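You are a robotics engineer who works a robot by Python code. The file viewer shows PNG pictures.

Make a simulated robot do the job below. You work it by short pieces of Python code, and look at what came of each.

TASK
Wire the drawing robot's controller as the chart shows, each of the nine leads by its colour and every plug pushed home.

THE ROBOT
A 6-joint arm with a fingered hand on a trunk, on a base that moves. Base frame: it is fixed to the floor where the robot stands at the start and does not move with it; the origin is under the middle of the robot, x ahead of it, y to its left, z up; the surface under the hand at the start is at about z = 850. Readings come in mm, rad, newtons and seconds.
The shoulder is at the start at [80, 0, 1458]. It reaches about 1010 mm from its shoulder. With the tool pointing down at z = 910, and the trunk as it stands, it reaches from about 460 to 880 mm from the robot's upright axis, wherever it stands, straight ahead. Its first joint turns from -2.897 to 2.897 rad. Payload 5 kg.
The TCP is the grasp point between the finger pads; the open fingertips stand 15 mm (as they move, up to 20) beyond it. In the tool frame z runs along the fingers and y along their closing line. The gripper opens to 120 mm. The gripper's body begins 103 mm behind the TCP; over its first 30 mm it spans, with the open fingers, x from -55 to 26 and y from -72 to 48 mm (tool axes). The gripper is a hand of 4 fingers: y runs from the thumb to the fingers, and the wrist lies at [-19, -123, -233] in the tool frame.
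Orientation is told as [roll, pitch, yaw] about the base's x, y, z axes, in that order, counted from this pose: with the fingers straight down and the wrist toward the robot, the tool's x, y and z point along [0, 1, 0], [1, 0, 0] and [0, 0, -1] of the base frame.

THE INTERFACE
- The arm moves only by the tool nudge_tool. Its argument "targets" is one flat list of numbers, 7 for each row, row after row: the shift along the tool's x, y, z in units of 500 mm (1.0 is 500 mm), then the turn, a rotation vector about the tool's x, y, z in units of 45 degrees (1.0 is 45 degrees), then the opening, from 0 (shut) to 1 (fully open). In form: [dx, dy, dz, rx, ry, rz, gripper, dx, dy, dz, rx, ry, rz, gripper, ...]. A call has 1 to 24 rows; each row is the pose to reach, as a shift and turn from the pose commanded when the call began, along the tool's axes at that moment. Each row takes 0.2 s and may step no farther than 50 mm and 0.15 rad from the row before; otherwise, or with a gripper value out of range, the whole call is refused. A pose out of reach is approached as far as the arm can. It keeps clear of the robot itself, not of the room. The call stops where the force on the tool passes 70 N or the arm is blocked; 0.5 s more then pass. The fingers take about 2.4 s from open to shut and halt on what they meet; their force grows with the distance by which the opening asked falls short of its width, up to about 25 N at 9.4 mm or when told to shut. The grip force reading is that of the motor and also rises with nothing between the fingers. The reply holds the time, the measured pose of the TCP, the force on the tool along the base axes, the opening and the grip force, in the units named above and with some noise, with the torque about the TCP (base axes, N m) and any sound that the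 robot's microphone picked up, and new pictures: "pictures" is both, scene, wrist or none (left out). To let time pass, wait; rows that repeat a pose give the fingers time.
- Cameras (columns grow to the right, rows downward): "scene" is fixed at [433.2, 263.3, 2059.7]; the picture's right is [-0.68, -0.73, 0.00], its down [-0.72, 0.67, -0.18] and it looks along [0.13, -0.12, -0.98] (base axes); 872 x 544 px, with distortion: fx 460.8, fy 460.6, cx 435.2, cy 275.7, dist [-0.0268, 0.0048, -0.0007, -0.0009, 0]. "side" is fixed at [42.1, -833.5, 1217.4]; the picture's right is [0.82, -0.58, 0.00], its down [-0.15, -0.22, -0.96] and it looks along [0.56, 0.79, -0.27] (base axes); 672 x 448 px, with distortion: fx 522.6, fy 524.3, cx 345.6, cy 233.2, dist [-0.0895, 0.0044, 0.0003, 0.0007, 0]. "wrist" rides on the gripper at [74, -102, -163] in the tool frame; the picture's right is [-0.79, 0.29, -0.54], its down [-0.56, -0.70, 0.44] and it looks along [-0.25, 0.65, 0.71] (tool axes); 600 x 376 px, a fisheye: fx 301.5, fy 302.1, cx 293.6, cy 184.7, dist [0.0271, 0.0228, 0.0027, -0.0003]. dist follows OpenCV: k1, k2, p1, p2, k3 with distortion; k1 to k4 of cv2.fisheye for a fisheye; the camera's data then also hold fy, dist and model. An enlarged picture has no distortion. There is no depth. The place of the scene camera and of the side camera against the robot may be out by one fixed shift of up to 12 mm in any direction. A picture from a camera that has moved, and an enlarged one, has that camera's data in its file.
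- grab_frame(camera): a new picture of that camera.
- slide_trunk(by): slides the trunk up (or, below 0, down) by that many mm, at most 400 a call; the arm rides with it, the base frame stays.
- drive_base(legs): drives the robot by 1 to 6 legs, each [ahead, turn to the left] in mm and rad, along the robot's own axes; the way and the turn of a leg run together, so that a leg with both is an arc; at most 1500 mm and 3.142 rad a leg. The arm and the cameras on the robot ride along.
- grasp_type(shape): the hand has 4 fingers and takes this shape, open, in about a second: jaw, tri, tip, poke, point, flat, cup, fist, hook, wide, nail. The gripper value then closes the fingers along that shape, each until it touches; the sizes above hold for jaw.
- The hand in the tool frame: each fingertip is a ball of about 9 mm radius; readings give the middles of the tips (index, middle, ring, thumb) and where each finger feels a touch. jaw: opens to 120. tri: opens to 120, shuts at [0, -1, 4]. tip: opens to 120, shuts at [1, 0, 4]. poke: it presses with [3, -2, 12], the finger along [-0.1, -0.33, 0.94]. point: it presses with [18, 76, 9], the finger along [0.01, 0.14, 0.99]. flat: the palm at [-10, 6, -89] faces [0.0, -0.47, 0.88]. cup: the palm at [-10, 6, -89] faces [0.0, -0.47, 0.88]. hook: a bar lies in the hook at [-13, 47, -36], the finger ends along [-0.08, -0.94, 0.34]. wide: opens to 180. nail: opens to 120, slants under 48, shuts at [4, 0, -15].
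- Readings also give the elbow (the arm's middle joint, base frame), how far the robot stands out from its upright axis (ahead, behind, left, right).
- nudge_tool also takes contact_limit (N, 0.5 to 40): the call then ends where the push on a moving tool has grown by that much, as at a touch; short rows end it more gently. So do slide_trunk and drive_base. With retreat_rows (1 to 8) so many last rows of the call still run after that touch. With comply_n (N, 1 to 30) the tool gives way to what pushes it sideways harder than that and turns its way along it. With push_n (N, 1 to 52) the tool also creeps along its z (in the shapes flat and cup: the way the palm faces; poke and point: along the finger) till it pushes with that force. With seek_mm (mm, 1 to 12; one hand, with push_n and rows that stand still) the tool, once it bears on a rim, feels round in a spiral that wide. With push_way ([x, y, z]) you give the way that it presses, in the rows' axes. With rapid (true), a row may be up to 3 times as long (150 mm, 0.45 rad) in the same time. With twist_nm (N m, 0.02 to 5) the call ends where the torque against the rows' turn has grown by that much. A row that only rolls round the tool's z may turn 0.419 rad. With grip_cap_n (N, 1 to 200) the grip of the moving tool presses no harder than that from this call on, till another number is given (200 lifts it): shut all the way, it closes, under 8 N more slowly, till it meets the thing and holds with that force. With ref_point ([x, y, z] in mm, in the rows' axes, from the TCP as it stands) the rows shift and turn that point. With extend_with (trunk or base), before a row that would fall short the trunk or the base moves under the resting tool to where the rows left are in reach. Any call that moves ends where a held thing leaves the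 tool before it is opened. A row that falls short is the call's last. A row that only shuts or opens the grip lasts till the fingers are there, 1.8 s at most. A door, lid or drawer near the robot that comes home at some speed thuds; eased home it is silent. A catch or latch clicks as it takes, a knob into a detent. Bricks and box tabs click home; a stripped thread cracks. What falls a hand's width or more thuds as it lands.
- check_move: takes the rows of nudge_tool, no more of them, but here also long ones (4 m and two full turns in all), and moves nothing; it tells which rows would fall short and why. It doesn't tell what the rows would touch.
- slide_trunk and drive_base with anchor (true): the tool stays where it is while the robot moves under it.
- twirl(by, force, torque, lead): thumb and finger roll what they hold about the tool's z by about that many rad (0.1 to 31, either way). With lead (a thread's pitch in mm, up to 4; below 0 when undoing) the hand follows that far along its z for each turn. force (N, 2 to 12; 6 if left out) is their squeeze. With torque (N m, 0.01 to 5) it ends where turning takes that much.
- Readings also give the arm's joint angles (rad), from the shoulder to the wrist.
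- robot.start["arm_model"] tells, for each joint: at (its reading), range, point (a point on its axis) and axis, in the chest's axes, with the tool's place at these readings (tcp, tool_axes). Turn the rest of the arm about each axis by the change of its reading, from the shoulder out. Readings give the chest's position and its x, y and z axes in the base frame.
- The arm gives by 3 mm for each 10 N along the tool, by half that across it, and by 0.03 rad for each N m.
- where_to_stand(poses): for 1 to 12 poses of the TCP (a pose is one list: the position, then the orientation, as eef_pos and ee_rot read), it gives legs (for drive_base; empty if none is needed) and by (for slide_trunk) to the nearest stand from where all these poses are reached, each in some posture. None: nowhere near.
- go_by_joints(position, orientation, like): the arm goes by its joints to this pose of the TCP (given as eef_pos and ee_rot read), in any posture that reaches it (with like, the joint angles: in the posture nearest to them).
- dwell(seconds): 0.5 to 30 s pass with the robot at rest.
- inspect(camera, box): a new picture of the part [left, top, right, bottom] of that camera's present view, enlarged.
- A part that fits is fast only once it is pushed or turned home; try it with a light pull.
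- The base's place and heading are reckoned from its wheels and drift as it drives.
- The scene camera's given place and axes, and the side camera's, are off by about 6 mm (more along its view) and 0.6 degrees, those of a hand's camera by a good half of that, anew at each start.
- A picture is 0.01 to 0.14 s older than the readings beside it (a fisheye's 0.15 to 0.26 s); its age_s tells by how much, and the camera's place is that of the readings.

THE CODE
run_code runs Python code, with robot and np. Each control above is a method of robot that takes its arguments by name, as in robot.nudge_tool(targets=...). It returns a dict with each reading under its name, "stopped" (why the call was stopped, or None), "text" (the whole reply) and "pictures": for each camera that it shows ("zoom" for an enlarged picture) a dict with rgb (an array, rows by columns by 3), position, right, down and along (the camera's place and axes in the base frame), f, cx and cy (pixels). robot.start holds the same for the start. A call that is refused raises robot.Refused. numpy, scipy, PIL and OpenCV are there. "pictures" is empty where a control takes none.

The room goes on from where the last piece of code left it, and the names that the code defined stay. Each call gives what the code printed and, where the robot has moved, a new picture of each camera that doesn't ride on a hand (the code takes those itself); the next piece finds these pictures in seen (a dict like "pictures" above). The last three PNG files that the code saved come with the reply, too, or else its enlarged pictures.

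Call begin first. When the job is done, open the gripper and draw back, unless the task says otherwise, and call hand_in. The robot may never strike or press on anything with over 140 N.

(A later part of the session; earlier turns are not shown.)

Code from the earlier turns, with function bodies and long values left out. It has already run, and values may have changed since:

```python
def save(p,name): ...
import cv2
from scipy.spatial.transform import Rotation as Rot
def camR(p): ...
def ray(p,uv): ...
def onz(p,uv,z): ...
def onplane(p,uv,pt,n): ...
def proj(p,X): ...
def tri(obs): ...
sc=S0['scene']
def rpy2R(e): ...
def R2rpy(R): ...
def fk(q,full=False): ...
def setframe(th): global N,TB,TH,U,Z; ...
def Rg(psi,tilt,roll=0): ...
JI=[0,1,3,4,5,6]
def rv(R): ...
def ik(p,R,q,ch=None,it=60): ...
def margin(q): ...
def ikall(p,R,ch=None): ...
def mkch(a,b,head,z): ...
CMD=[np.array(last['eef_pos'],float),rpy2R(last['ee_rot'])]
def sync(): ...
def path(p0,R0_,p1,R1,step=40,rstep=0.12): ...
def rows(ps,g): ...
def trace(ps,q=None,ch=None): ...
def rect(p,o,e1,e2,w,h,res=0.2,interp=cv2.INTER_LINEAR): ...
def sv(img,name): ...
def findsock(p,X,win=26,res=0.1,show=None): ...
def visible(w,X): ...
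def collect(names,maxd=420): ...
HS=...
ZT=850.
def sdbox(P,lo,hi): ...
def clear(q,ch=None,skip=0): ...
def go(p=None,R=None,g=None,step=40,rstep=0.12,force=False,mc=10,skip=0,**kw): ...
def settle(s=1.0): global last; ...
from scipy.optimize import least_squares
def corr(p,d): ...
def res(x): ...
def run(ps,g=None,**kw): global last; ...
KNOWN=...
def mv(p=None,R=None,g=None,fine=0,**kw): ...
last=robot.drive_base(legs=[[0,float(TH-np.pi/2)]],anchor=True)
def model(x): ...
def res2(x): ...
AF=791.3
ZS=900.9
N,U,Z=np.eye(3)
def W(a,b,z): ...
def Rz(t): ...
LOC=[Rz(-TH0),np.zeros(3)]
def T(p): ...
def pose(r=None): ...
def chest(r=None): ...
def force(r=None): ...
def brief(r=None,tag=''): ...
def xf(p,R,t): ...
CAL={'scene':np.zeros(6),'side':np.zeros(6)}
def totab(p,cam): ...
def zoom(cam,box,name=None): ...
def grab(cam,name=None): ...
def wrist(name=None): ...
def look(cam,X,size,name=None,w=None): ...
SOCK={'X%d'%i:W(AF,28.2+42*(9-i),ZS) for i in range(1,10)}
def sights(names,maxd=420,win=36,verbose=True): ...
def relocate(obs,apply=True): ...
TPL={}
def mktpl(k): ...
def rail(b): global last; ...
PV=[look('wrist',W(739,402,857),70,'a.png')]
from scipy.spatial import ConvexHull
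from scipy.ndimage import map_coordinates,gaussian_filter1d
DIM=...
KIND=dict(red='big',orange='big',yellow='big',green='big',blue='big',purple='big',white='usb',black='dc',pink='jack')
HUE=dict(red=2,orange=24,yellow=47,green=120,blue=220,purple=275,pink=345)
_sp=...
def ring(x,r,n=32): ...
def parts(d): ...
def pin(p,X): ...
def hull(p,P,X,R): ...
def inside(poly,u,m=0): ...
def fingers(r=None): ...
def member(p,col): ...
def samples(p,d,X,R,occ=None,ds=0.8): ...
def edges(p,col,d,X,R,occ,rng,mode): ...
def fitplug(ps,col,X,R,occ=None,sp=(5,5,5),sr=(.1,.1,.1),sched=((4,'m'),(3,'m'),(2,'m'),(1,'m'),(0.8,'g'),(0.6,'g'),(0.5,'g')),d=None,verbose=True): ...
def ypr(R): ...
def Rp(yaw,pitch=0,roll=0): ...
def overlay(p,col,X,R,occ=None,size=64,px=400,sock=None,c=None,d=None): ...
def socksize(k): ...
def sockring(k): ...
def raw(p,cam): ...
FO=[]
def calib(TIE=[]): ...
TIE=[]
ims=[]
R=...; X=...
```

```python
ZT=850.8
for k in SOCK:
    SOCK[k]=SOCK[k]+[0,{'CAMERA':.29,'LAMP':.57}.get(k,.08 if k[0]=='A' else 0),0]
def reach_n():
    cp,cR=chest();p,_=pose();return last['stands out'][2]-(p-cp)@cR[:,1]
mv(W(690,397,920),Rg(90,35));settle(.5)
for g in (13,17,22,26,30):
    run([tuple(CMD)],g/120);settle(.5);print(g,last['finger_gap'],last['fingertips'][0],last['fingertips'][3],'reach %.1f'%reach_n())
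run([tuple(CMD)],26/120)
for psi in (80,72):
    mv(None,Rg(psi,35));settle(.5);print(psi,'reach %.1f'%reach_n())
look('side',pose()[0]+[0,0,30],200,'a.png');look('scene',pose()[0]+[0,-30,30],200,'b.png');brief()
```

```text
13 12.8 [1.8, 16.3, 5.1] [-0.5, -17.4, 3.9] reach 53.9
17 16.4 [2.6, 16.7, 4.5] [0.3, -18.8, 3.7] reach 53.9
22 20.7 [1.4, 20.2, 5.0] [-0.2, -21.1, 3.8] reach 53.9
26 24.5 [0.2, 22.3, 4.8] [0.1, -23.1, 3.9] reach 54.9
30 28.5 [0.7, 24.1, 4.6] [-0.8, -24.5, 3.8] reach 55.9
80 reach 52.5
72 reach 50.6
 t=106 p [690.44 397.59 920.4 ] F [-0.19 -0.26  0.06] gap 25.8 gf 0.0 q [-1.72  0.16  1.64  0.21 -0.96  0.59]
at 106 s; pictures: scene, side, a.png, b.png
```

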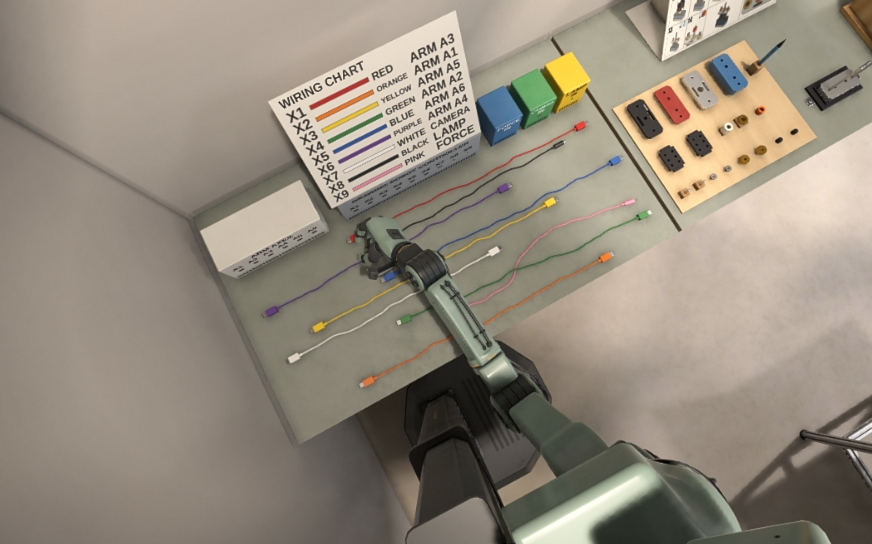

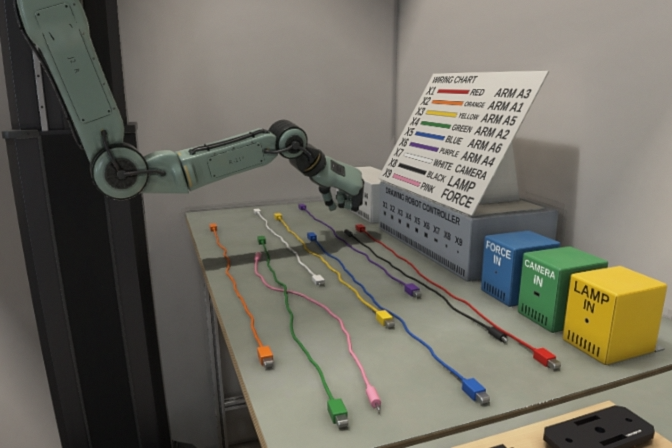

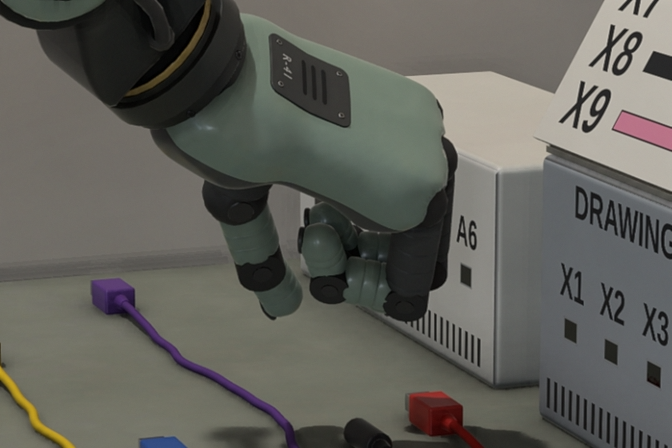

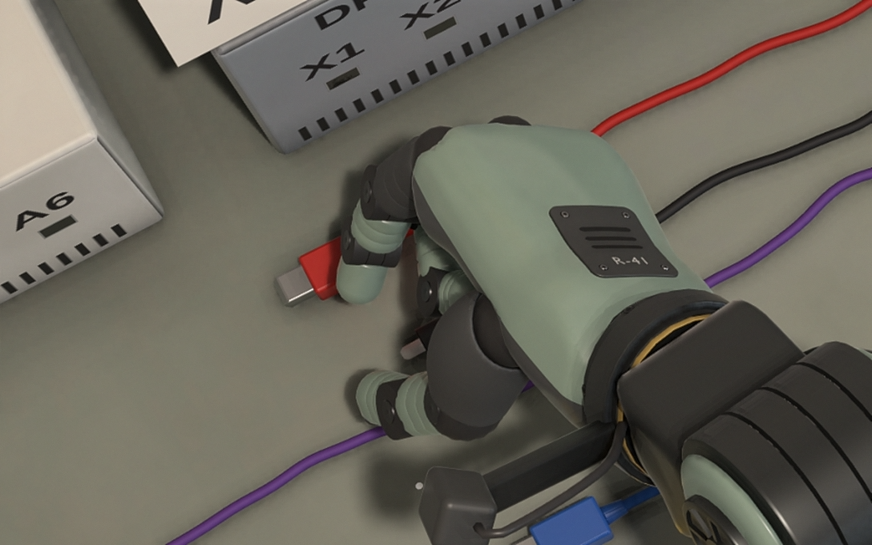

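```python
MID=np.array([1.0,-0.8,4.3])
def Rh(yaw,s,tilt): return Rg(yaw,tilt) if s>0 else Rg(yaw+180,-tilt)
def tcp_for(B,R): return np.array(B,float)-R@MID
def balls(r=None):
    r=r or last;p,R=pose(r);ft=np.array(r['fingertips']);return p+R@ft[0],p+R@ft[3]
def touch(delta,lim=2.5,step=3,**kw):
    sync();p0=CMD[0].copy();run(path(p0,CMD[1],p0+np.array(delta,float),CMD[1],step),contact_limit=lim,**kw);return last['stopped']
R=Rh(76,1,30)
mv(tcp_for([733,399,885],R),R,36/120,fine=1,mc=-15);brief();print('reach',reach_n(),balls())
st=touch([0,0,-27]);brief();print(balls());print(last['text'])
look('side',W(735,399,870),110,'a.png');look('scene',W(735,399,870),120,'b.png');look('wrist',W(735,399,862),90,'c.png')
```

```text
t=108 p [733.94 396.08 887.8 ] F [-0.26 -0.18  0.  ] gap 34.7 gf 0.2 q [-1.71  0.29  1.4   0.22 -0.9   0.46] 
reach 55.98424000000011 (array([760.79, 391.72, 884.6 ]), array([707.53, 403.81, 885.34]))
  >> touch: [-, -, -, [-7.3, -31.1, 14.1]]
  >> stopped in row 9: the force on the tool changed by as much as was asked; the commanded pose now lies on the row's line, as far along as the tool got
 t=110 p [735.66 395.83 865.7 ] F [0.07 0.12 0.8 ] gap 35.3 gf 0.0 q [-1.71  0.3   1.32  0.23 -0.84  0.44] STOP: stopped in row 9: the force on the tool changed by as much as was asked; the commanded pose now lies on the row's line, as far along as the tool got
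(array([762.51, 391.48, 862.44]), array([709.26, 403.57, 863.29]))
time_s: 110.5
eef_pos: [816.6, 189.7, 865.7]
ee_rot: [0.524, -0.002, -0.515]
contact_force: [0.1, 0.1, 0.8]
torque: [0.02, 0.0, 0.02]
finger_gap: 35.3
gripper_force: 0.0
shape: tip
fingertips: [[0.3, 27.1, 4.0], [-11.1, -4.0, -55.1], [-32.9, -7.6, -64.4], [-0.2, -27.5, 2.6]]
touch: [-, -, -, [-7.3, -31.1, 14.1]]
joint angles: [-1.709, 0.298, 0.0, 1.321, 0.234, -0.838, 0.438]
elbow: [305.7, 195.6, 1082.1]
joints allow a turn about the tool's z of: [1.745, -1.396]
trunk travel left (down, up): [-737.0, 103.0]
robot x, y, heading: [173.8, 295.2, -1.877]
stands out: [296.0, 296.0, 697.0, 338.0]
chest position: [176.5, 294.8, 1458.7]
chest axes: [[-0.3032, -0.9529, -0.0001], [0.9529, -0.3032, 0.0], [0.0, -0.0001, 1.0]]
stopped in row 9: the force on the tool changed by as much as was asked; the commanded pose now lies on the row's line, as far along as the tool got
at 111 s; pictures: scene, side, a.png, b.png, c.png
```

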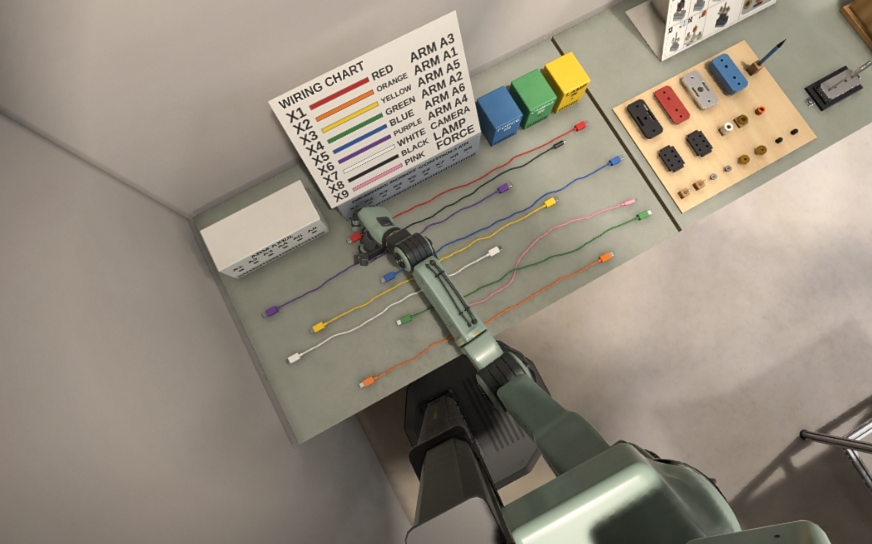

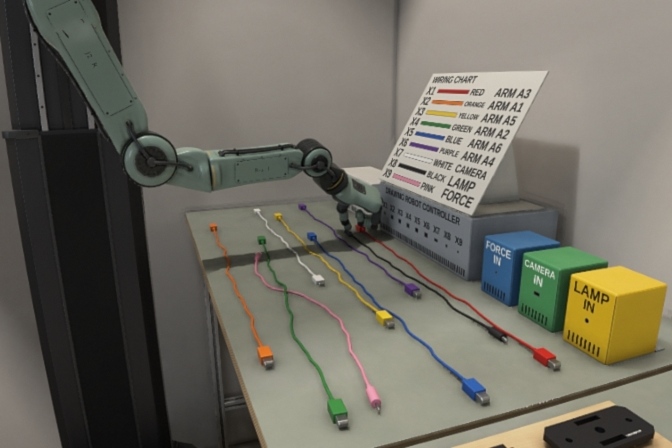

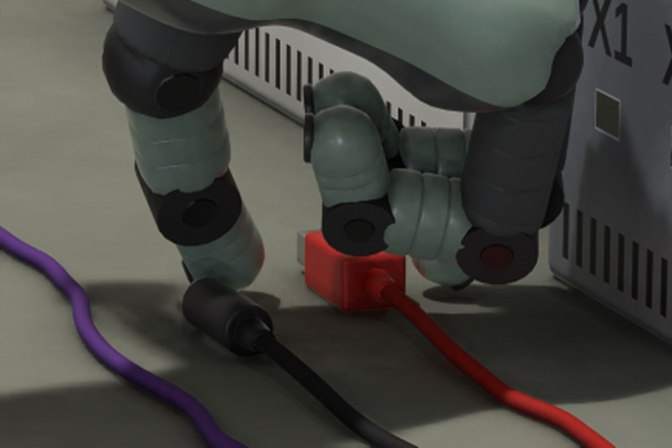

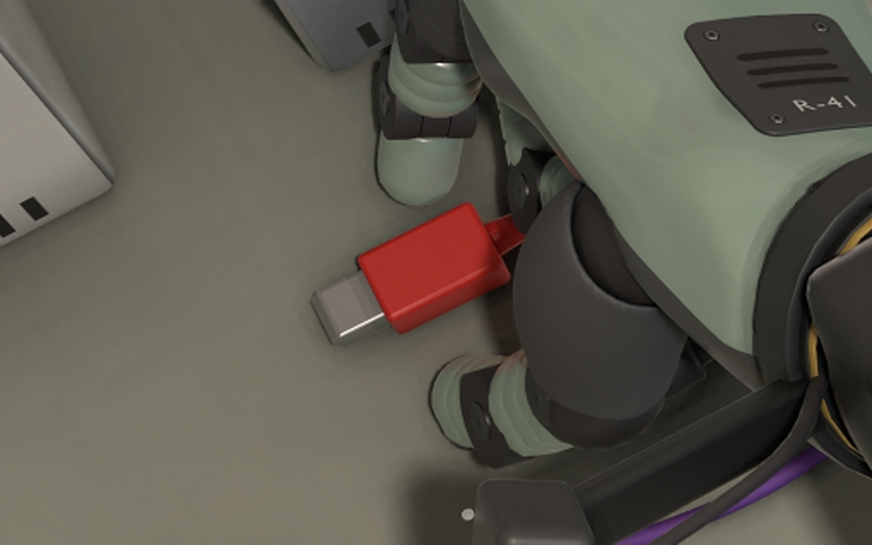

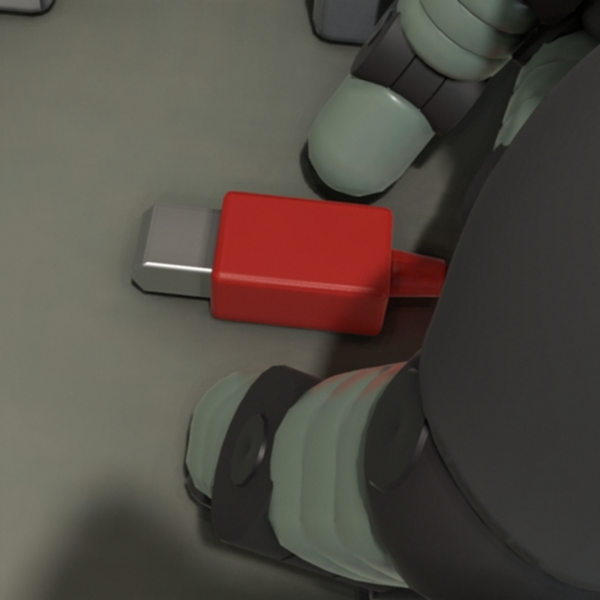

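```python
def hold(g,n=3,**kw): return run([tuple(CMD)]*n,g,**kw)
hold(0.0,1,grip_cap_n=12);hold(0.0,4);brief();print(balls(),last['fingertips'])
def views(c,names=('wrist','side','scene')):
    return [look(k,np.array(c,float),{'wrist':80,'side':100,'scene':130}[k]) for k in names]
def strip(ps,col,X,R,name='a.png',sock=None,occ=None,px=400,size=64,c=None):
    sv(np.hstack([overlay(p,col,X,R,occ,size=size,px=px,sock=sock,c=c) for p in ps]),name)
ps=views(W(736,399,860));occ=fingers()
X,R=fitplug(ps,'red',W(736,399.7,857.8),Rp(84),occ);strip(ps,'red',X,R,occ=occ)
```

```text
>> touch: [[0.8, 6.8, 3.5], -, -, [1.1, -11.6, 4.5]]
  >> touch: [[1.3, 7.0, 4.5], -, -, [1.7, -11.4, 4.6]]
 t=113 p [735.58 396.12 865.4 ] F [-0.15  0.28  0.2 ] gap 14.0 gf 5.6 q [-1.71  0.3   1.32  0.23 -0.84  0.44] 
(array([750.73, 396.49, 862.7 ]), array([717.77, 402.74, 862.85])) [[2.1, 14.6, 4.4], [-10.0, -3.0, -67.1], [-33.5, -5.6, -76.6], [0.6, -18.9, 3.2]]
fit red [732.9  399.17 858.31] ypr [87.63 -0.09 -1.76] n [79, 54, 71] mad 0.16 sd [0.12 0.1  0.13] [1.4 0.7 0.4]
at 113 s; pictures: scene, side, a.png
```

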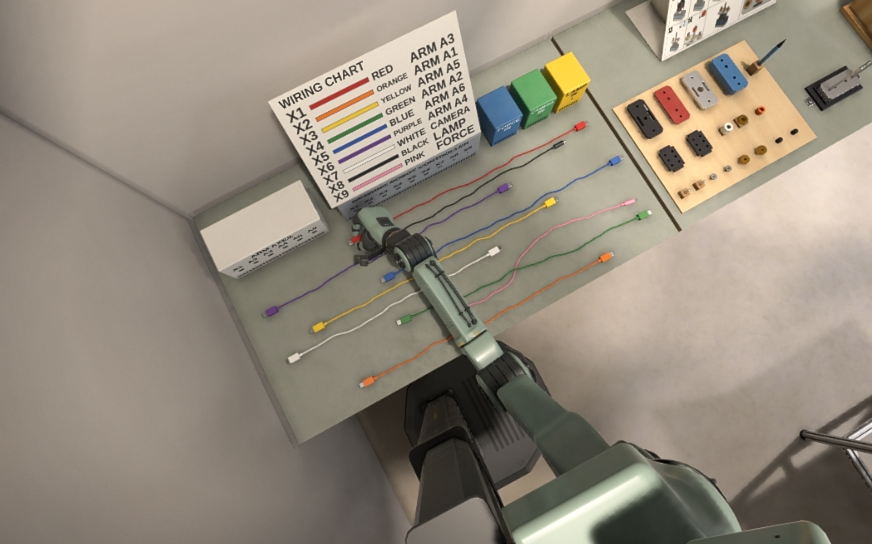

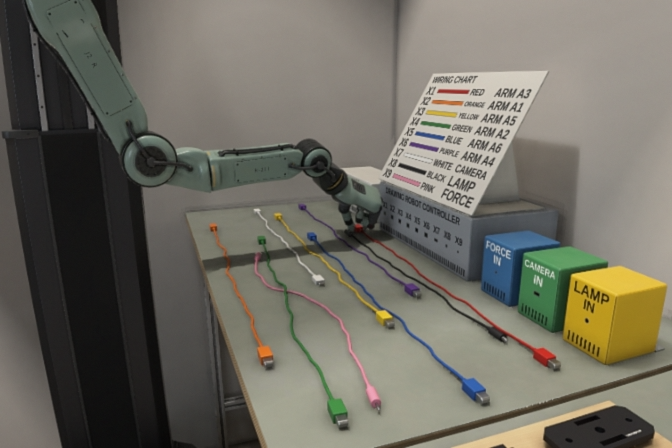

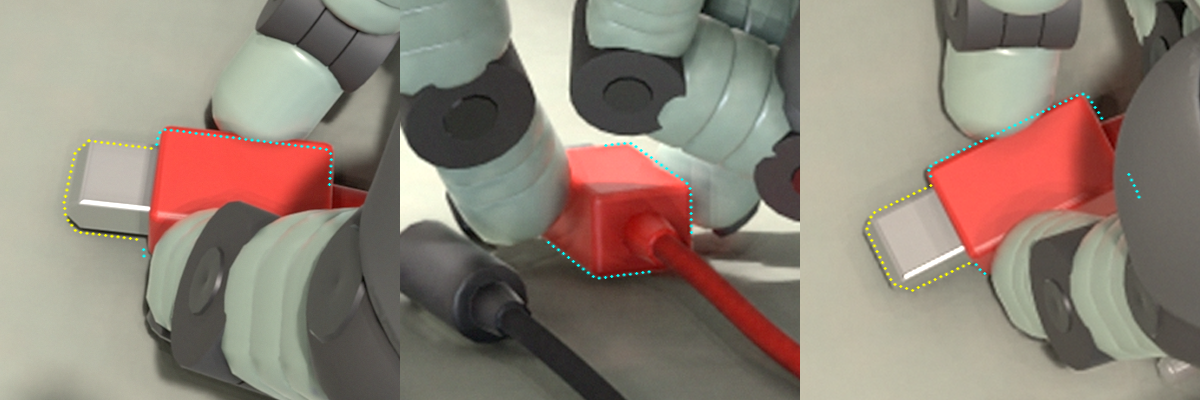

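```python
def inhand(X,R):
    p,Rt=pose();return Rt.T@(X-p),Rt.T@R
def outhand(G):
    p,Rt=pose();return p+Rt@G[0],Rt@G[1]
def tool_for(G,X,R):
    Rt=R@G[1].T;return np.array(X,float)-Rt@G[0],Rt
G=inhand(X,R)
p,Rt=pose();mv(p+[-6,0,14],Rt,step=6,mc=-20);mv(p+[-20,5,45],Rt,step=15,mc=-20);settle();brief()
X1,R1=outhand(G);ps=views(X1);occ=fingers();X,R=fitplug(ps,'red',X1,R1,occ,sr=(.2,.3,.2));print(X1,ypr(R1));strip(ps,'red',X,R,occ=occ);G=inhand(X,R);print(G[0],last['fingertips'])
mv(*tool_for(G,W(705,530,900),Rp(30)),step=15,rstep=0.06);settle();brief()
X1,R1=outhand(G);ps=views(X1);occ=fingers();X,R=fitplug(ps,'red',X1,R1,occ,sr=(.2,.3,.2));print(X1,ypr(R1));strip(ps,'red',X,R,'b.png',occ=occ)
```

```text
>> touch: [[0.9, 6.9, 3.5], -, -, [1.7, -10.3, 4.0]]
  >> touch: [[0.9, 7.4, 3.6], -, -, [2.0, -10.8, 3.7]]
 t=117 p [715.18 401.56 912.  ] F [-0.  -0.1 -0.2] gap 15.0 gf 5.8 q [-1.72  0.25  1.52  0.19 -0.98  0.5 ] 
fit red [712.84 405.02 903.04] ypr [87.92  0.2  -1.79] n [89, 56, 93] mad 0.10 sd [0.1  0.08 0.12] [1.2 0.6 0.3]
[712.49 404.6  904.9 ] [87.68 -0.15 -1.75]
[-2.05 -3.15  9.15] [[2.1, 14.6, 4.4], [-10.0, -3.0, -67.1], [-33.5, -5.6, -76.6], [0.5, -18.9, 3.4]]
  >> touch: [[1.0, 7.2, 3.6], -, -, [1.8, -11.4, 3.9]]
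  >> out of reach, approached as far as the arm can: row 12 (row 12: the arm would meet the robot's body; short by 7.0 mm and 0.052 rad)
Traceback (most recent call last):
  File "code31", line 11, in <module>
    mv(*tool_for(G,W(705,530,900),Rp(30)),step=15,rstep=0.06);settle();brief()
    ~~^^^^^^^^^^^^^^^^^^^^^^^^^^^^^^^^^^^^^^^^^^^^^^^^^^^^^^^
  File "code19", line 22, in mv
    sync();go(p,R,g,**kw)
           ~~^^^^^^^^^^^^
  File "code13", line 23, in go
    return run(ps,g,**kw)
  File "code19", line 15, in run
    sync();raise RuntimeError('fell short')
           ^^^^^^^^^^^^^^^^^^^^^^^^^^^^^^^^
RuntimeError: fell short
at 119 s; pictures: scene, side, a.png
```

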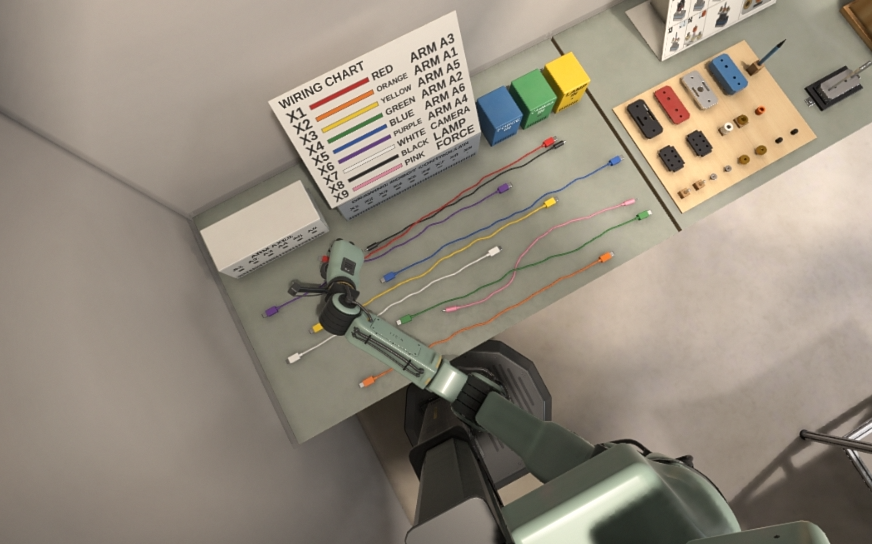

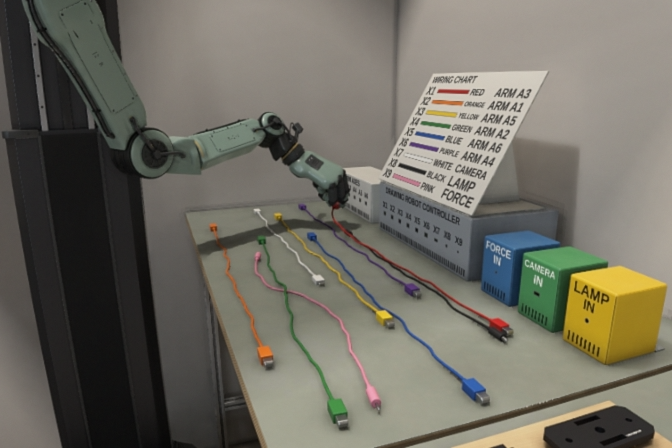

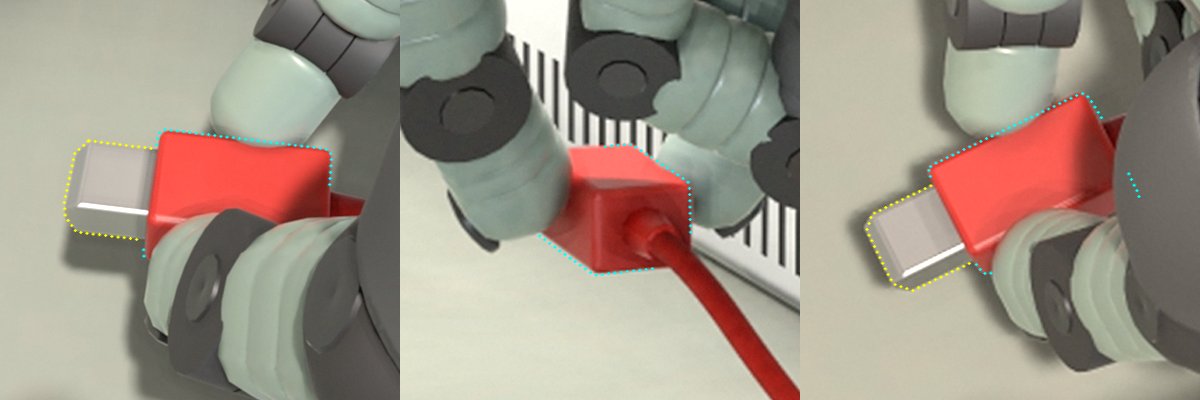

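```python
KNOWN.add('touch')
brief()
def head(): cR=chest()[1];return np.degrees(np.arctan2(cR[1,0],cR[0,0]))
def drive(d,turn,anchor=True):
    global last
    last=robot.drive_base(legs=[[float(d),float(np.radians(turn))]],anchor=anchor);sync()
    print('base',chest()[0],'head %.1f'%head(),'tcp',pose()[0],last['stopped'] or '')
def trunk(z,anchor=True):
    global last
    last=robot.slide_trunk(by=float(z-chest()[0][2]),anchor=anchor);sync();print('trunk',chest()[0][2],'tcp',pose()[0],last['stopped'] or '')
drive(-55,0);drive(0,30);trunk(1380);brief()
```

```text
t=119 p [707.2  483.72 908.3 ] F [ 0.4   0.42 -0.3 ] gap 15.1 gf 5.1 q [-2.12  0.33  1.42 -0.59 -1.21  1.65] 
base [  92.41  383.78 1457.1 ] head -92.1 tcp [706.98 486.36 908.9 ] 
base [  92.25  383.21 1457.1 ] head -61.2 tcp [704.53 495.54 908.6 ] 
trunk 1381.9 tcp [704.55 495.12 908.6 ] 
 t=128 p [704.55 495.12 908.6 ] F [ 0.81 -0.29 -0.3 ] gap 15.1 gf 5.4 q [-1.51  0.2   1.83 -0.5  -1.42  1.42]
at 128 s; pictures: scene, side
```

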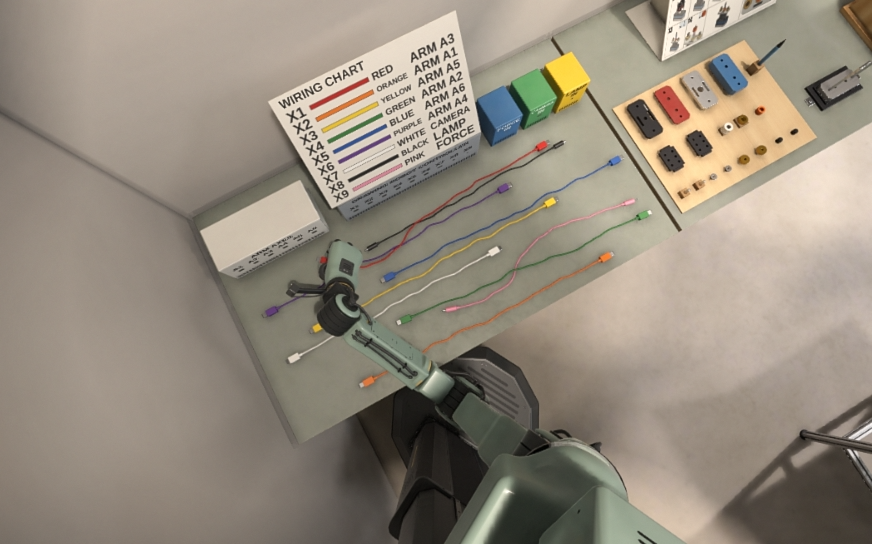

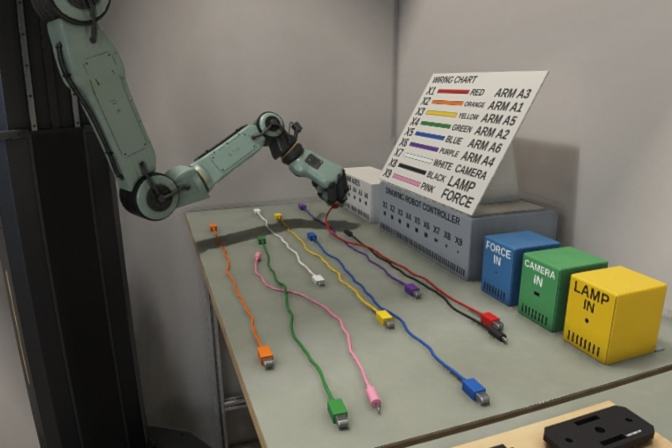

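```python
def hidden(p,X,occ,m=12):
    V=X-p['position'];D=np.linalg.norm(V);V=V/D;c=occ[:,:3]-p['position'];t=c@V;dd=np.sqrt(np.maximum((c*c).sum(1)-t*t,0))
    return bool(((dd<occ[:,3]+m*t/D)&(t<D)).any())
def findlabel(p,k,srch=8):
    X=SOCK[k]+[0,0,22];img=cv2.cvtColor(rect(p,X,-U,-Z,36+2*srch,22+2*srch,0.2),cv2.COLOR_RGB2GRAY)
    r=cv2.matchTemplate(cv2.GaussianBlur(img,(0,0),1),cv2.GaussianBlur(TPL[k],(0,0),1),cv2.TM_CCOEFF_NORMED);j,i=np.unravel_index(r.argmax(),r.shape)
    if r.max()<0.8 or not(0<i<r.shape[1]-1 and 0<j<r.shape[0]-1): return None
    di=0.5*(r[j,i-1]-r[j,i+1])/(r[j,i-1]-2*r[j,i]+r[j,i+1]);dj=0.5*(r[j-1,i]-r[j+1,i])/(r[j-1,i]-2*r[j,i]+r[j+1,i])
    return X-U*(i+di-(r.shape[1]-1)/2)*0.2-Z*(j+dj-(r.shape[0]-1)/2)*0.2,r.max()
def labels(srch=8,maxd=400,nmax=5,verbose=True):
    w=wrist();occ=fingers();out=[];c=[]
    for k in TPL:
        X=SOCK[k]+[0,0,22];u=proj(w,X)
        if np.linalg.norm(X-w['position'])<maxd and 25<u[0]<575 and 22<u[1]<354 and (u[0]<360 or u[1]<90) and (X-w['position'])@w['along']>0.45*np.linalg.norm(X-w['position']) and not hidden(w,X,occ): c.append(k)
    c.sort(key=lambda k:SOCK[k][1])
    if len(c)>nmax: c=[c[int(round(i))] for i in np.linspace(0,len(c)-1,nmax)]
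    for k in c:
        X=SOCK[k]+[0,0,22];p=look('wrist',X,45+2.2*srch,w=w);f=findlabel(p,k,srch)
        if f is None: print(k,'-',end='; ');continue
        out.append((X,{a:b for a,b in p.items() if a!='rgb'},pin(p,f[0])))
        if verbose: print(k,(f[0]-X)[1:],'%.2f'%f[1],end='; ')
    if verbose: print()
    return out
def relocate(obs,apply=True,sp=15,sr=0.03):
    obs=[(SOCK[k] if isinstance(k,str) else k,p,u) for k,p,u in obs];c=np.mean([o[0] for o in obs],0)
    def tf(x): R=Rz(x[3]);return R,c-R@c+x[:3]
    def rs(x):
        out=[]
        for X,p,u in obs:
            q=xf(p,*tf(x));d=ray(q,u)[0];v=X-q['position'];out+=list((v-d*(v@d))/0.1)
        return np.r_[out,x[:2]/sp,x[2]/1.,x[3]/sr]
    s=least_squares(rs,np.zeros(4),x_scale=[1,1,1,.003]);R,t=tf(s.x)
    print('reloc',s.x[:3],'deg %.2f'%np.degrees(s.x[3]),'rms %.2f'%(0.1*np.sqrt(np.mean(s.fun[:-4]**2))))
    if apply:
        t=t.copy();t[2]=0;LOC[0],LOC[1]=R@LOC[0],R@LOC[1]+t;sync()
    return R,t
settle();o=labels(14);wrist('a.png')
if len(o)>=3: relocate(o);relocate(labels(5))
brief()
```

```text
X1 [7.64 0.19] 1.00; A6 [ 6.47 -0.52] 1.00; A5 [ 6.4  -0.74] 1.00; A3 [ 6.51 -1.16] 1.00; A2 [ 6.77 -1.43] 1.00; 
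reloc [-0.14 -6.39  0.84] deg -0.31 rms 0.02
X1 [ 0.06 -0.86] 1.00; A6 [-0.06 -0.88] 1.00; A5 [-0.05 -0.94] 1.00; A3 [-0.01 -0.84] 1.00; A2 [ 0.04 -0.83] 1.00; 
reloc [0.02 0.   0.85] deg -0.00 rms 0.03
 t=129 p [704.3  489.34 908.7 ] F [-0.04  0.19 -0.37] gap 15.1 gf 5.6 q [-1.51  0.2   1.83 -0.5  -1.42  1.42]
at 129 s; pictures: scene, side, a.png
```

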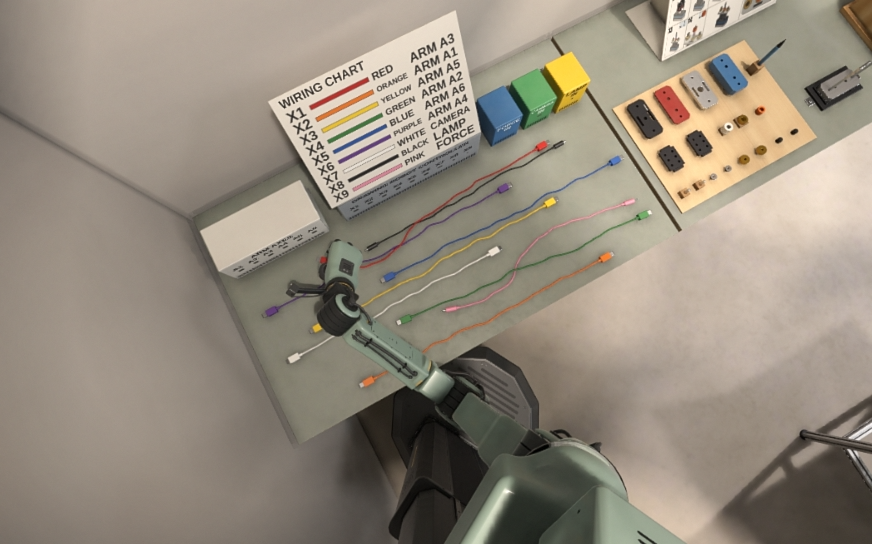

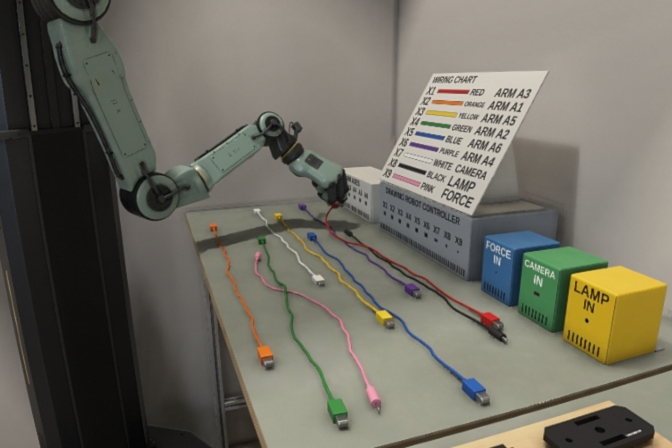

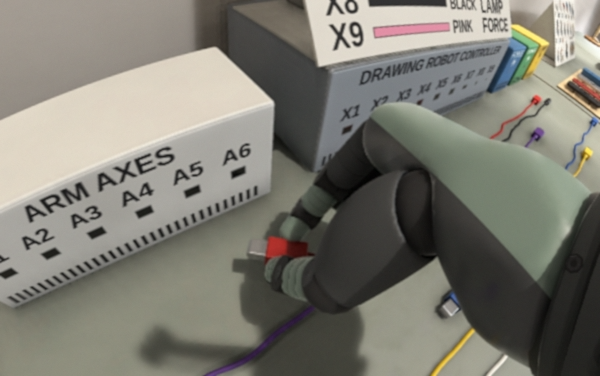

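```python
WOFF=np.zeros(3)
def fitplug(ps,col,X,R,occ=None,sp=(5,5,5),sr=(.1,.1,.1),sched=((4,'m'),(3,'m'),(2,'m'),(1,'m'),(0.8,'g'),(0.6,'g'),(0.5,'g')),d=None,verbose=True,sw=0.9):
    global WOFF,FSD
    d=d or DIM[KIND[col]];X0=np.array(X,float);R0_=R.copy();x=np.zeros(9);sig=np.r_[sp,sr,sw,sw,sw]
    if d.get('round'): sig[3]=1e-3
    isw=[p.get('cam')=='wrist' for p in ps]
    def P(x,w=False): return X0+x[:3]+(x[6:9] if w else 0),R0_@cv2.Rodrigues(x[3:6].copy())[0]
    for rng,mode in sched:
        E=[edges(p,col,d,*P(x,w),occ,rng,mode) for p,w in zip(ps,isw)]
        def rs(x):
            o=[]
            for p,e,w in zip(ps,E,isw):
                X,R=P(x,w);o.append(((pin(p,e[:,:3]@R.T+X)-e[:,3:5])*e[:,5:7]).sum(1)*e[:,7])
            return np.concatenate(o)
        s0=np.concatenate([np.full(len(e),0.3 if w else 0.5) for e,w in zip(E,isw)])
        for it in range(4):
            r=rs(x);J=np.array([(rs(x+np.eye(9)[i]*1e-4)-r)/1e-4 for i in range(9)]).T
            c=max(0.18,rng*0.35);w_=1/(1+(r/c)**2)/s0**2
            A=J.T@(J*w_[:,None])+np.diag(1/sig**2);x=x-np.linalg.solve(A,J.T@(w_*r)+x/sig**2)
    X,R=P(x);r=rs(x);FSD=np.sqrt(np.diag(np.linalg.inv(A)));WOFF=x[6:9].copy()
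    for p,w in zip(ps,isw):
        if w: p['position']=p['position']-WOFF
    if verbose: print('fit',col,X,'ypr',ypr(R),'n',[len(e) for e in E],'mad %.2f'%np.median(np.abs(r)),'sd',FSD[:3],np.degrees(FSD[3:6]).round(1),'woff',WOFF)
    return X,R
def measure(col,name='a.png',cams=('wrist','side','scene'),sock=None,sr=(.15,.2,.15),**kw):
    global G,PX,PR,PS
    X1,R1=outhand(G);PS=views(X1+R1[:,0]*5,cams);occ=fingers();PX,PR=fitplug(PS,col,X1,R1,occ,sr=sr,**kw)
    G2=inhand(PX,PR);print('  moved in hand',R1.T@(PX-X1),np.degrees(rv(R1.T@PR)));G=G2
    if name: strip(PS,col,PX,PR,name,sock,occ)
    return PX,PR
mv(*tool_for(G,W(722,545,880),Rp(25)),step=15,rstep=0.06);settle();brief()
measure('red')
mv(*tool_for(G,W(722,545,864),Rp(25)),mc=-20);touch([0,0,-9],2);brief()
hold(30/120,1);hold(30/120,2);p,Rt=pose();mv(p+[0,0,40],Rt,step=12,mc=-20);settle(.5)
ps=views(W(722,545,858));X,R=fitplug(ps,'red',W(722,545,ZT+7),Rp(25),fingers(),sr=(.05,.05,.4));strip(ps,'red',X,R,'b.png')
```

```text
t=132 p [720.59 542.99 888.8 ] F [ 0.48 -0.05 -0.09] gap 14.9 gf 5.5 q [-1.7   0.43  1.44 -0.76 -1.65  2.  ] 
fit red [723.89 545.06 881.49] ypr [23.51  1.82  0.24] n [93, 64, 62] mad 0.06 sd [0.11 0.14 0.09] [0.7 0.4 0.3] woff [-0.43 -0.3  -0.53]
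  moved in hand [ 0.56 -2.27  1.6 ] [ 0.33 -2.08 -1.65]
  >> stopped in row 3: the force on the tool changed by as much as was asked; the commanded pose now lies on the row's line, as far along as the tool got
 t=134 p [719.38 542.87 864.3 ] F [-1.34  0.36  1.  ] gap 13.5 gf 6.7 q [-1.7   0.42  1.38 -0.75 -1.61  2.  ] STOP: stopped in row 3: the force on the tool changed by as much as was asked; the commanded pose now lies on the row's line, as far along as the tool got
fit red [719.76 548.53 860.59] ypr [55.25 -0.54 -1.63] n [24, 68, 4] mad 0.08 sd [0.16 0.43 0.17] [1.1 0.7 0.4] woff [ 0.35  0.01 -0.02]
at 139 s; pictures: scene, side, a.png, b.png
```

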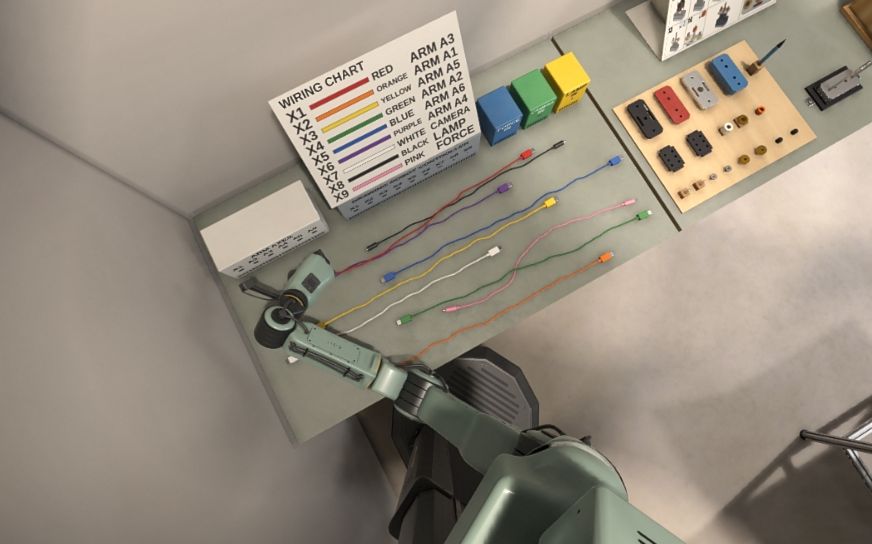

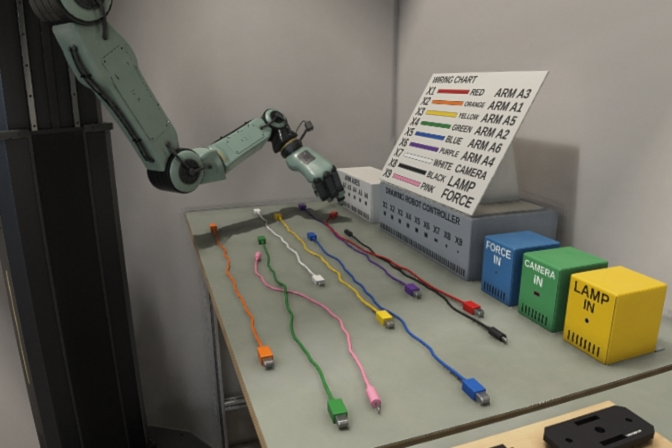

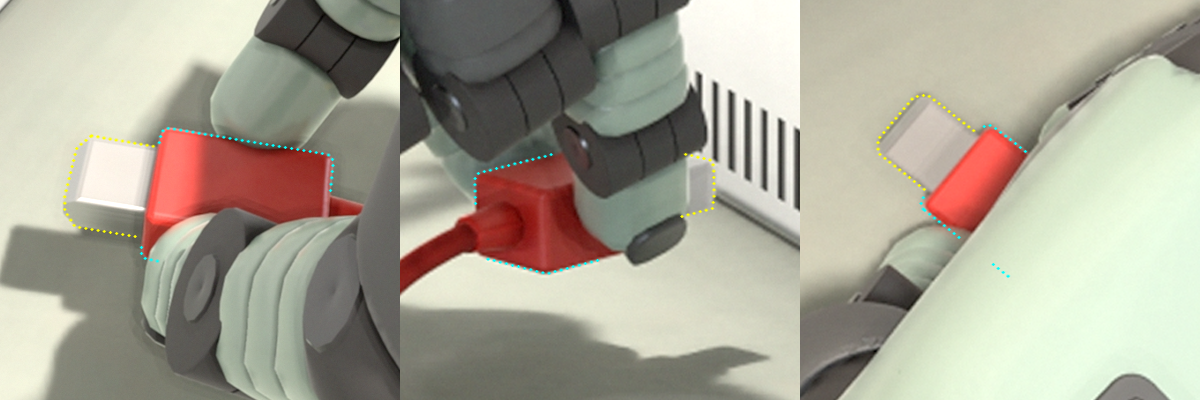

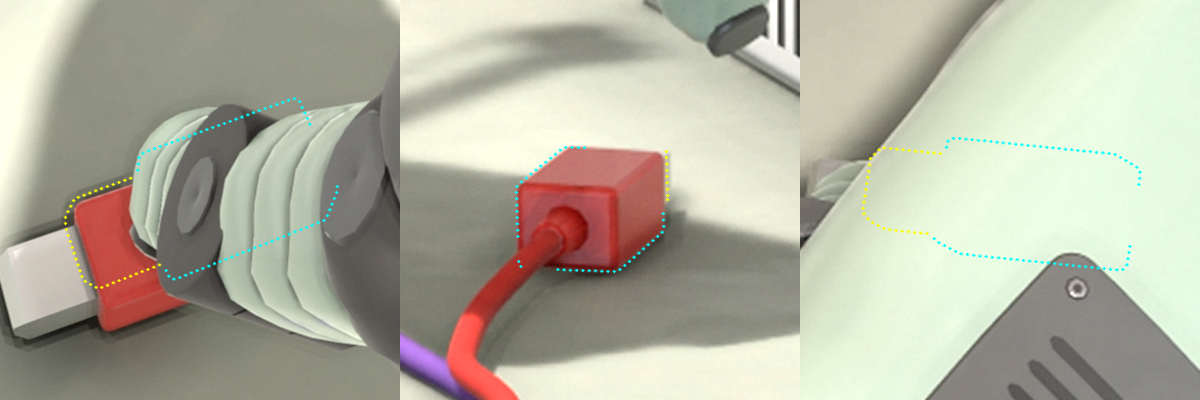

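```python
def q1ok(q): return q[0]>-2.05
def goal_q(p,R):
    q0=np.array(last['joint angles']);S=[q for q in ikall(p,R) if q[5]<0]
    if not S: raise RuntimeError('no ik')
    return min(S,key=lambda q:np.abs(q-q0).sum())
def swing(p,R,g=None,mc=15,dry=False,step=35,rstep=0.11,**kw):
    sync();p0,R0_=CMD[0].copy(),CMD[1].copy();q0=np.array(last['joint angles']);q1=goal_q(p,R);cp,cR=chest()
    S=np.linspace(0,1,61);F=[fk(q0+(q1-q0)*s) for s in S];F=[(cp+cR@a,cR@b) for a,b in F];e0=p0-F[0][0];r0=rv(F[0][1].T@R0_);best=None
    for lin in (1,0.5,0):
        for bump in (0,40,90):
            P=[((1-lin)*(a+e0*(1-s))+lin*(p0+(p-p0)*s)+Z*bump*np.sin(np.pi*s),b@cv2.Rodrigues(r0*(1-s))[0]) for (a,b),s in zip(F,S)];P[-1]=(np.array(p,float),R)
            ps=[];cur=P[0]
            for i in range(1,len(P)):
                if i==len(P)-1 or np.linalg.norm(P[i+1][0]-cur[0])>step or np.linalg.norm(rv(cur[1].T@P[i+1][1]))>rstep: ps.append(P[i]);cur=P[i]
            tr=trace(ps)
            if max(t[1] for t in tr)>2 or max(t[2] for t in tr)>0.6 or not all(q1ok(t[0]) for t in tr): continue
            cs=[clear(t[0]) for t in tr];c=min(cs)
            if c[0]>=min(mc,cs[-1][0]-1,clear(q0)[0]-1): best=(ps,c,lin,bump);break
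        if best: break
    if not best: raise RuntimeError('no swing; goal q '+str(q1[JI]))
    print('swing',len(best[0]),best[1:],'to q',q1[JI])
    if not dry: run(best[0],g,**kw)
def clear(q,ch=None,skip=0):
    cp,cR=ch or chest();p,R,pts,_=fk(q,True)
    P=np.vstack([HS[skip:,:3]@R.T+p]+[pts[4]+(pts[5]-pts[4])*s for s in (0,.3,.6)]+[pts[3],(pts[3]+pts[1])/2]);rad=np.r_[HS[skip:,3],50,50,50,72,60]
    P=P@cR.T+cp;D={}
    D['table']=sdbox(P,[328,-1500,ZT-40],[1100,790,ZT]);D['box']=sdbox(P,[AF,-352,800],[1010,732,982])
    e=np.array([148,256.])/np.hypot(148,256);s=(P[:,0]-786)*e[0]+(P[:,2]-985)*e[1];nn=(P[:,0]-786)*e[1]-(P[:,2]-985)*e[0]
    D['chart']=sdbox(np.c_[nn,P[:,1],s],[0,-12,-3],[100,408,312]);D['wall']=np.minimum(1015-P[:,0],765-P[:,1])
    k=min(D,key=lambda k:(D[k]-rad).min());return round(float((D[k]-rad).min()),1),k,int((D[k]-rad).argmin())
HS[5:8,1]=42;HS[:2,3]=12.5
p,Rt=pose();mv(W(690,500,950),Rg(45,30),mc=-5)
R=Rh(55,-1,40);swing(tcp_for([700,520,925],R),R);settle();brief()
ps=views(W(717,552,858));X,R=fitplug(ps,'red',W(717,552,ZT+7),Rp(55),fingers(),sp=(8,8,.5),sr=(.03,.03,.3),sched=((8,'m'),(6,'m'),(4,'m'),(3,'m'),(2,'m'),(1,'m'),(0.8,'g'),(0.6,'g')));strip(ps,'red',X,R,'b.png');wrist('a.png')
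```

```text
swing 60 ((21.8, 'box', 7), 1, 0) to q [-1.12  0.58  1.28  0.96 -1.9  -2.41]
 t=155 p [698.3  519.01 926.7 ] F [ 0.14  0.03 -0.03] gap 30.0 gf 0.0 q [-1.12  0.58  1.27  0.96 -1.9  -2.41] 
fit red [723.27 558.71 857.83] ypr [53.64 -0.35 -0.56] n [106, 70, 66] mad 0.10 sd [0.09 0.13 0.1 ] [0.6 0.2 0.2] woff [0.97 2.34 0.66]
at 155 s; pictures: scene, side, b.png, a.png
```

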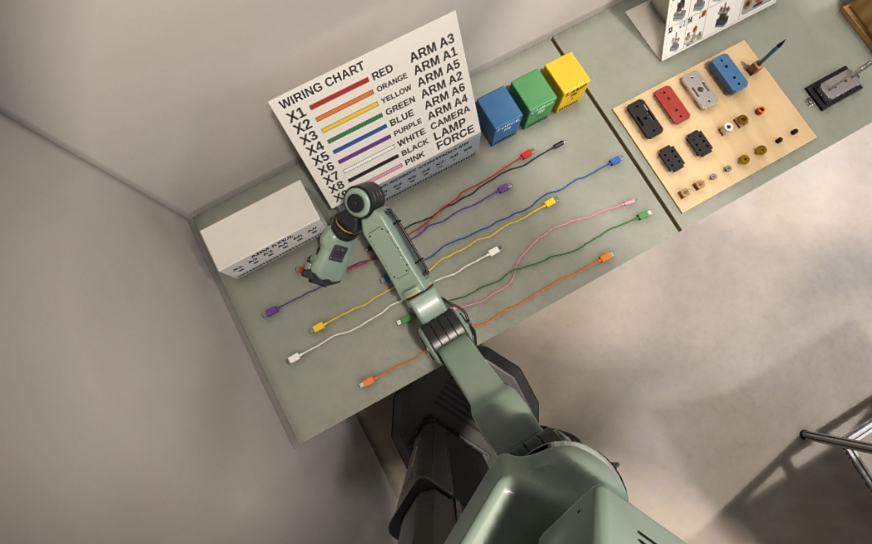

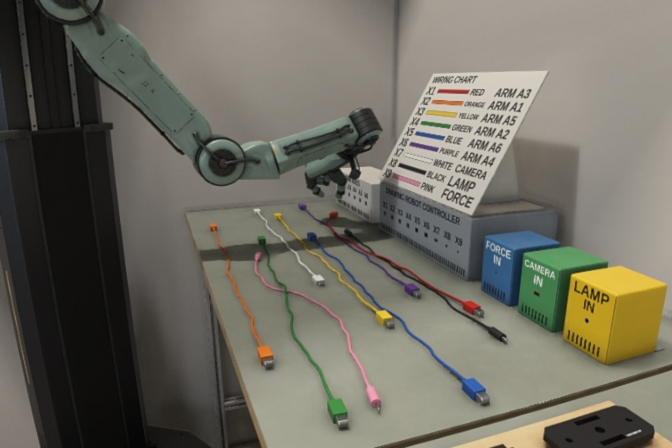

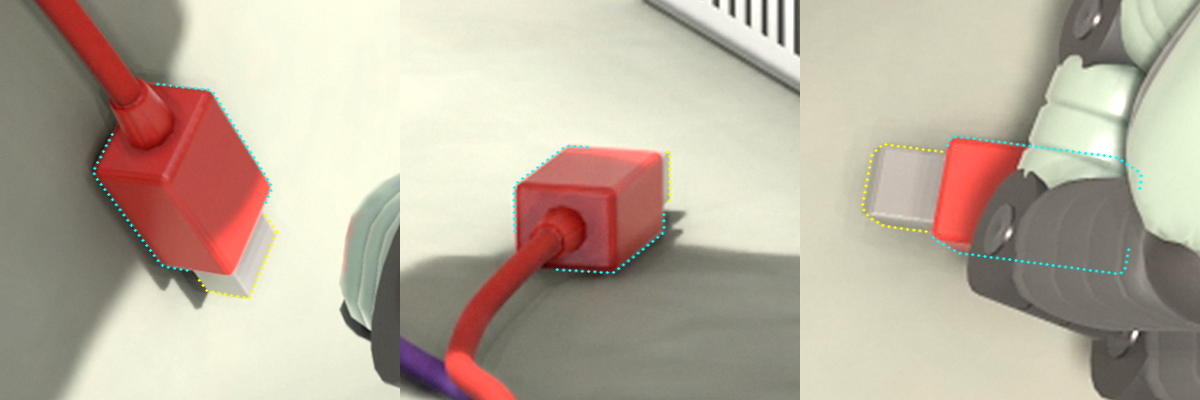

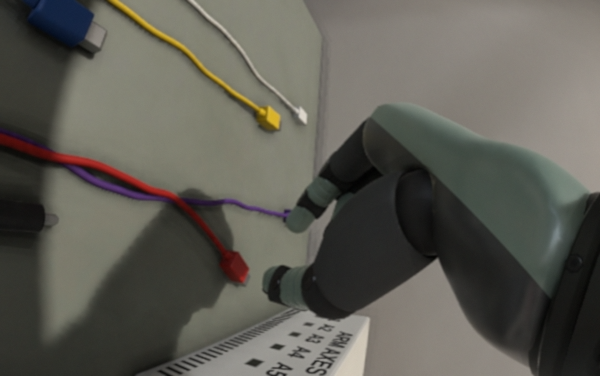

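```python
def pick(col,X,yaw,s,tilt,back=3,gap=29,cap=14,off=None,side=0,press=0.4):
    global G
    off=WOFF if off is None else off;Rt=Rh(yaw+SK*1,s,tilt);h=Rp(yaw)[:,0]
    B=np.array(X)+off-h*back+Rp(yaw)[:,1]*side;B[2]=ZT+12.5+off[2]
    mv(tcp_for(B+[0,0,30],Rt),Rt,gap/120,mc=0,step=25)
    mv(tcp_for(B+[0,0,7],Rt),Rt,fine=2,mc=-3,step=12);print('balls',*balls(),'want',B)
    touch([0,0,-11],2.5,step=2);brief();print(last.get('touch'))
    if press: run([(CMD[0]-Z*press,CMD[1])])
    hold(0.0,1,grip_cap_n=cap);hold(0.0,4);brief();print(last['fingertips'][0],last['fingertips'][3],last.get('touch'))
    G=inhand(np.array(X)+off*[1,1,0],Rp(yaw))
def lift(dz=35,dxy=(0,0)):
    p,Rt=pose();mv(p+[0,0,12],Rt,step=5,mc=-20);mv(p+[dxy[0],dxy[1],dz],Rt,step=12,mc=-20);settle(.6);brief()
SK=-3.
pick('red',X,ypr(R)[0],-1,40);lift(40,(-5,0));measure('red');wrist('b.png')
```

```text
balls [704.85 572.6  871.67] [741.87 543.3  873.25] want [722.46 558.63 863.96]
 t=161 p [720.95 556.15 865.1 ] F [ 0.15 -0.17  0.5 ] gap 29.0 gf 0.1 q [-1.18  0.6   1.05  0.92 -1.68 -2.49] 
[None, None, None, [5.2, -28.1, 16.3]]
 t=163 p [719.2  557.64 866.7 ] F [-0.73  0.81  2.97] gap 12.3 gf 14.3 q [-1.18  0.6   1.05  0.92 -1.68 -2.49] 
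[1.8, 15.0, 4.1] [-0.1, -14.9, 3.2] [[1.3, 10.6, 7.2], None, None, [0.8, -7.2, 3.7]]
 t=166 p [713.66 558.21 905.9 ] F [-0.01 -0.19 -0.11] gap 11.5 gf 7.0 q [-1.19  0.58  1.21  0.93 -1.76 -2.38] 
fit red [715.51 562.12 898.68] ypr [53.2   0.33 -4.2 ] n [53, 46, 8] mad 0.03 sd [0.15 0.34 0.14] [0.9 0.4 0.5] woff [-0.43 -0.3  -1.41]
  moved in hand [-1.46  2.87  1.65] [-4.21 -0.43 -0.4 ]
at 166 s; pictures: scene, side, a.png, b.png
```

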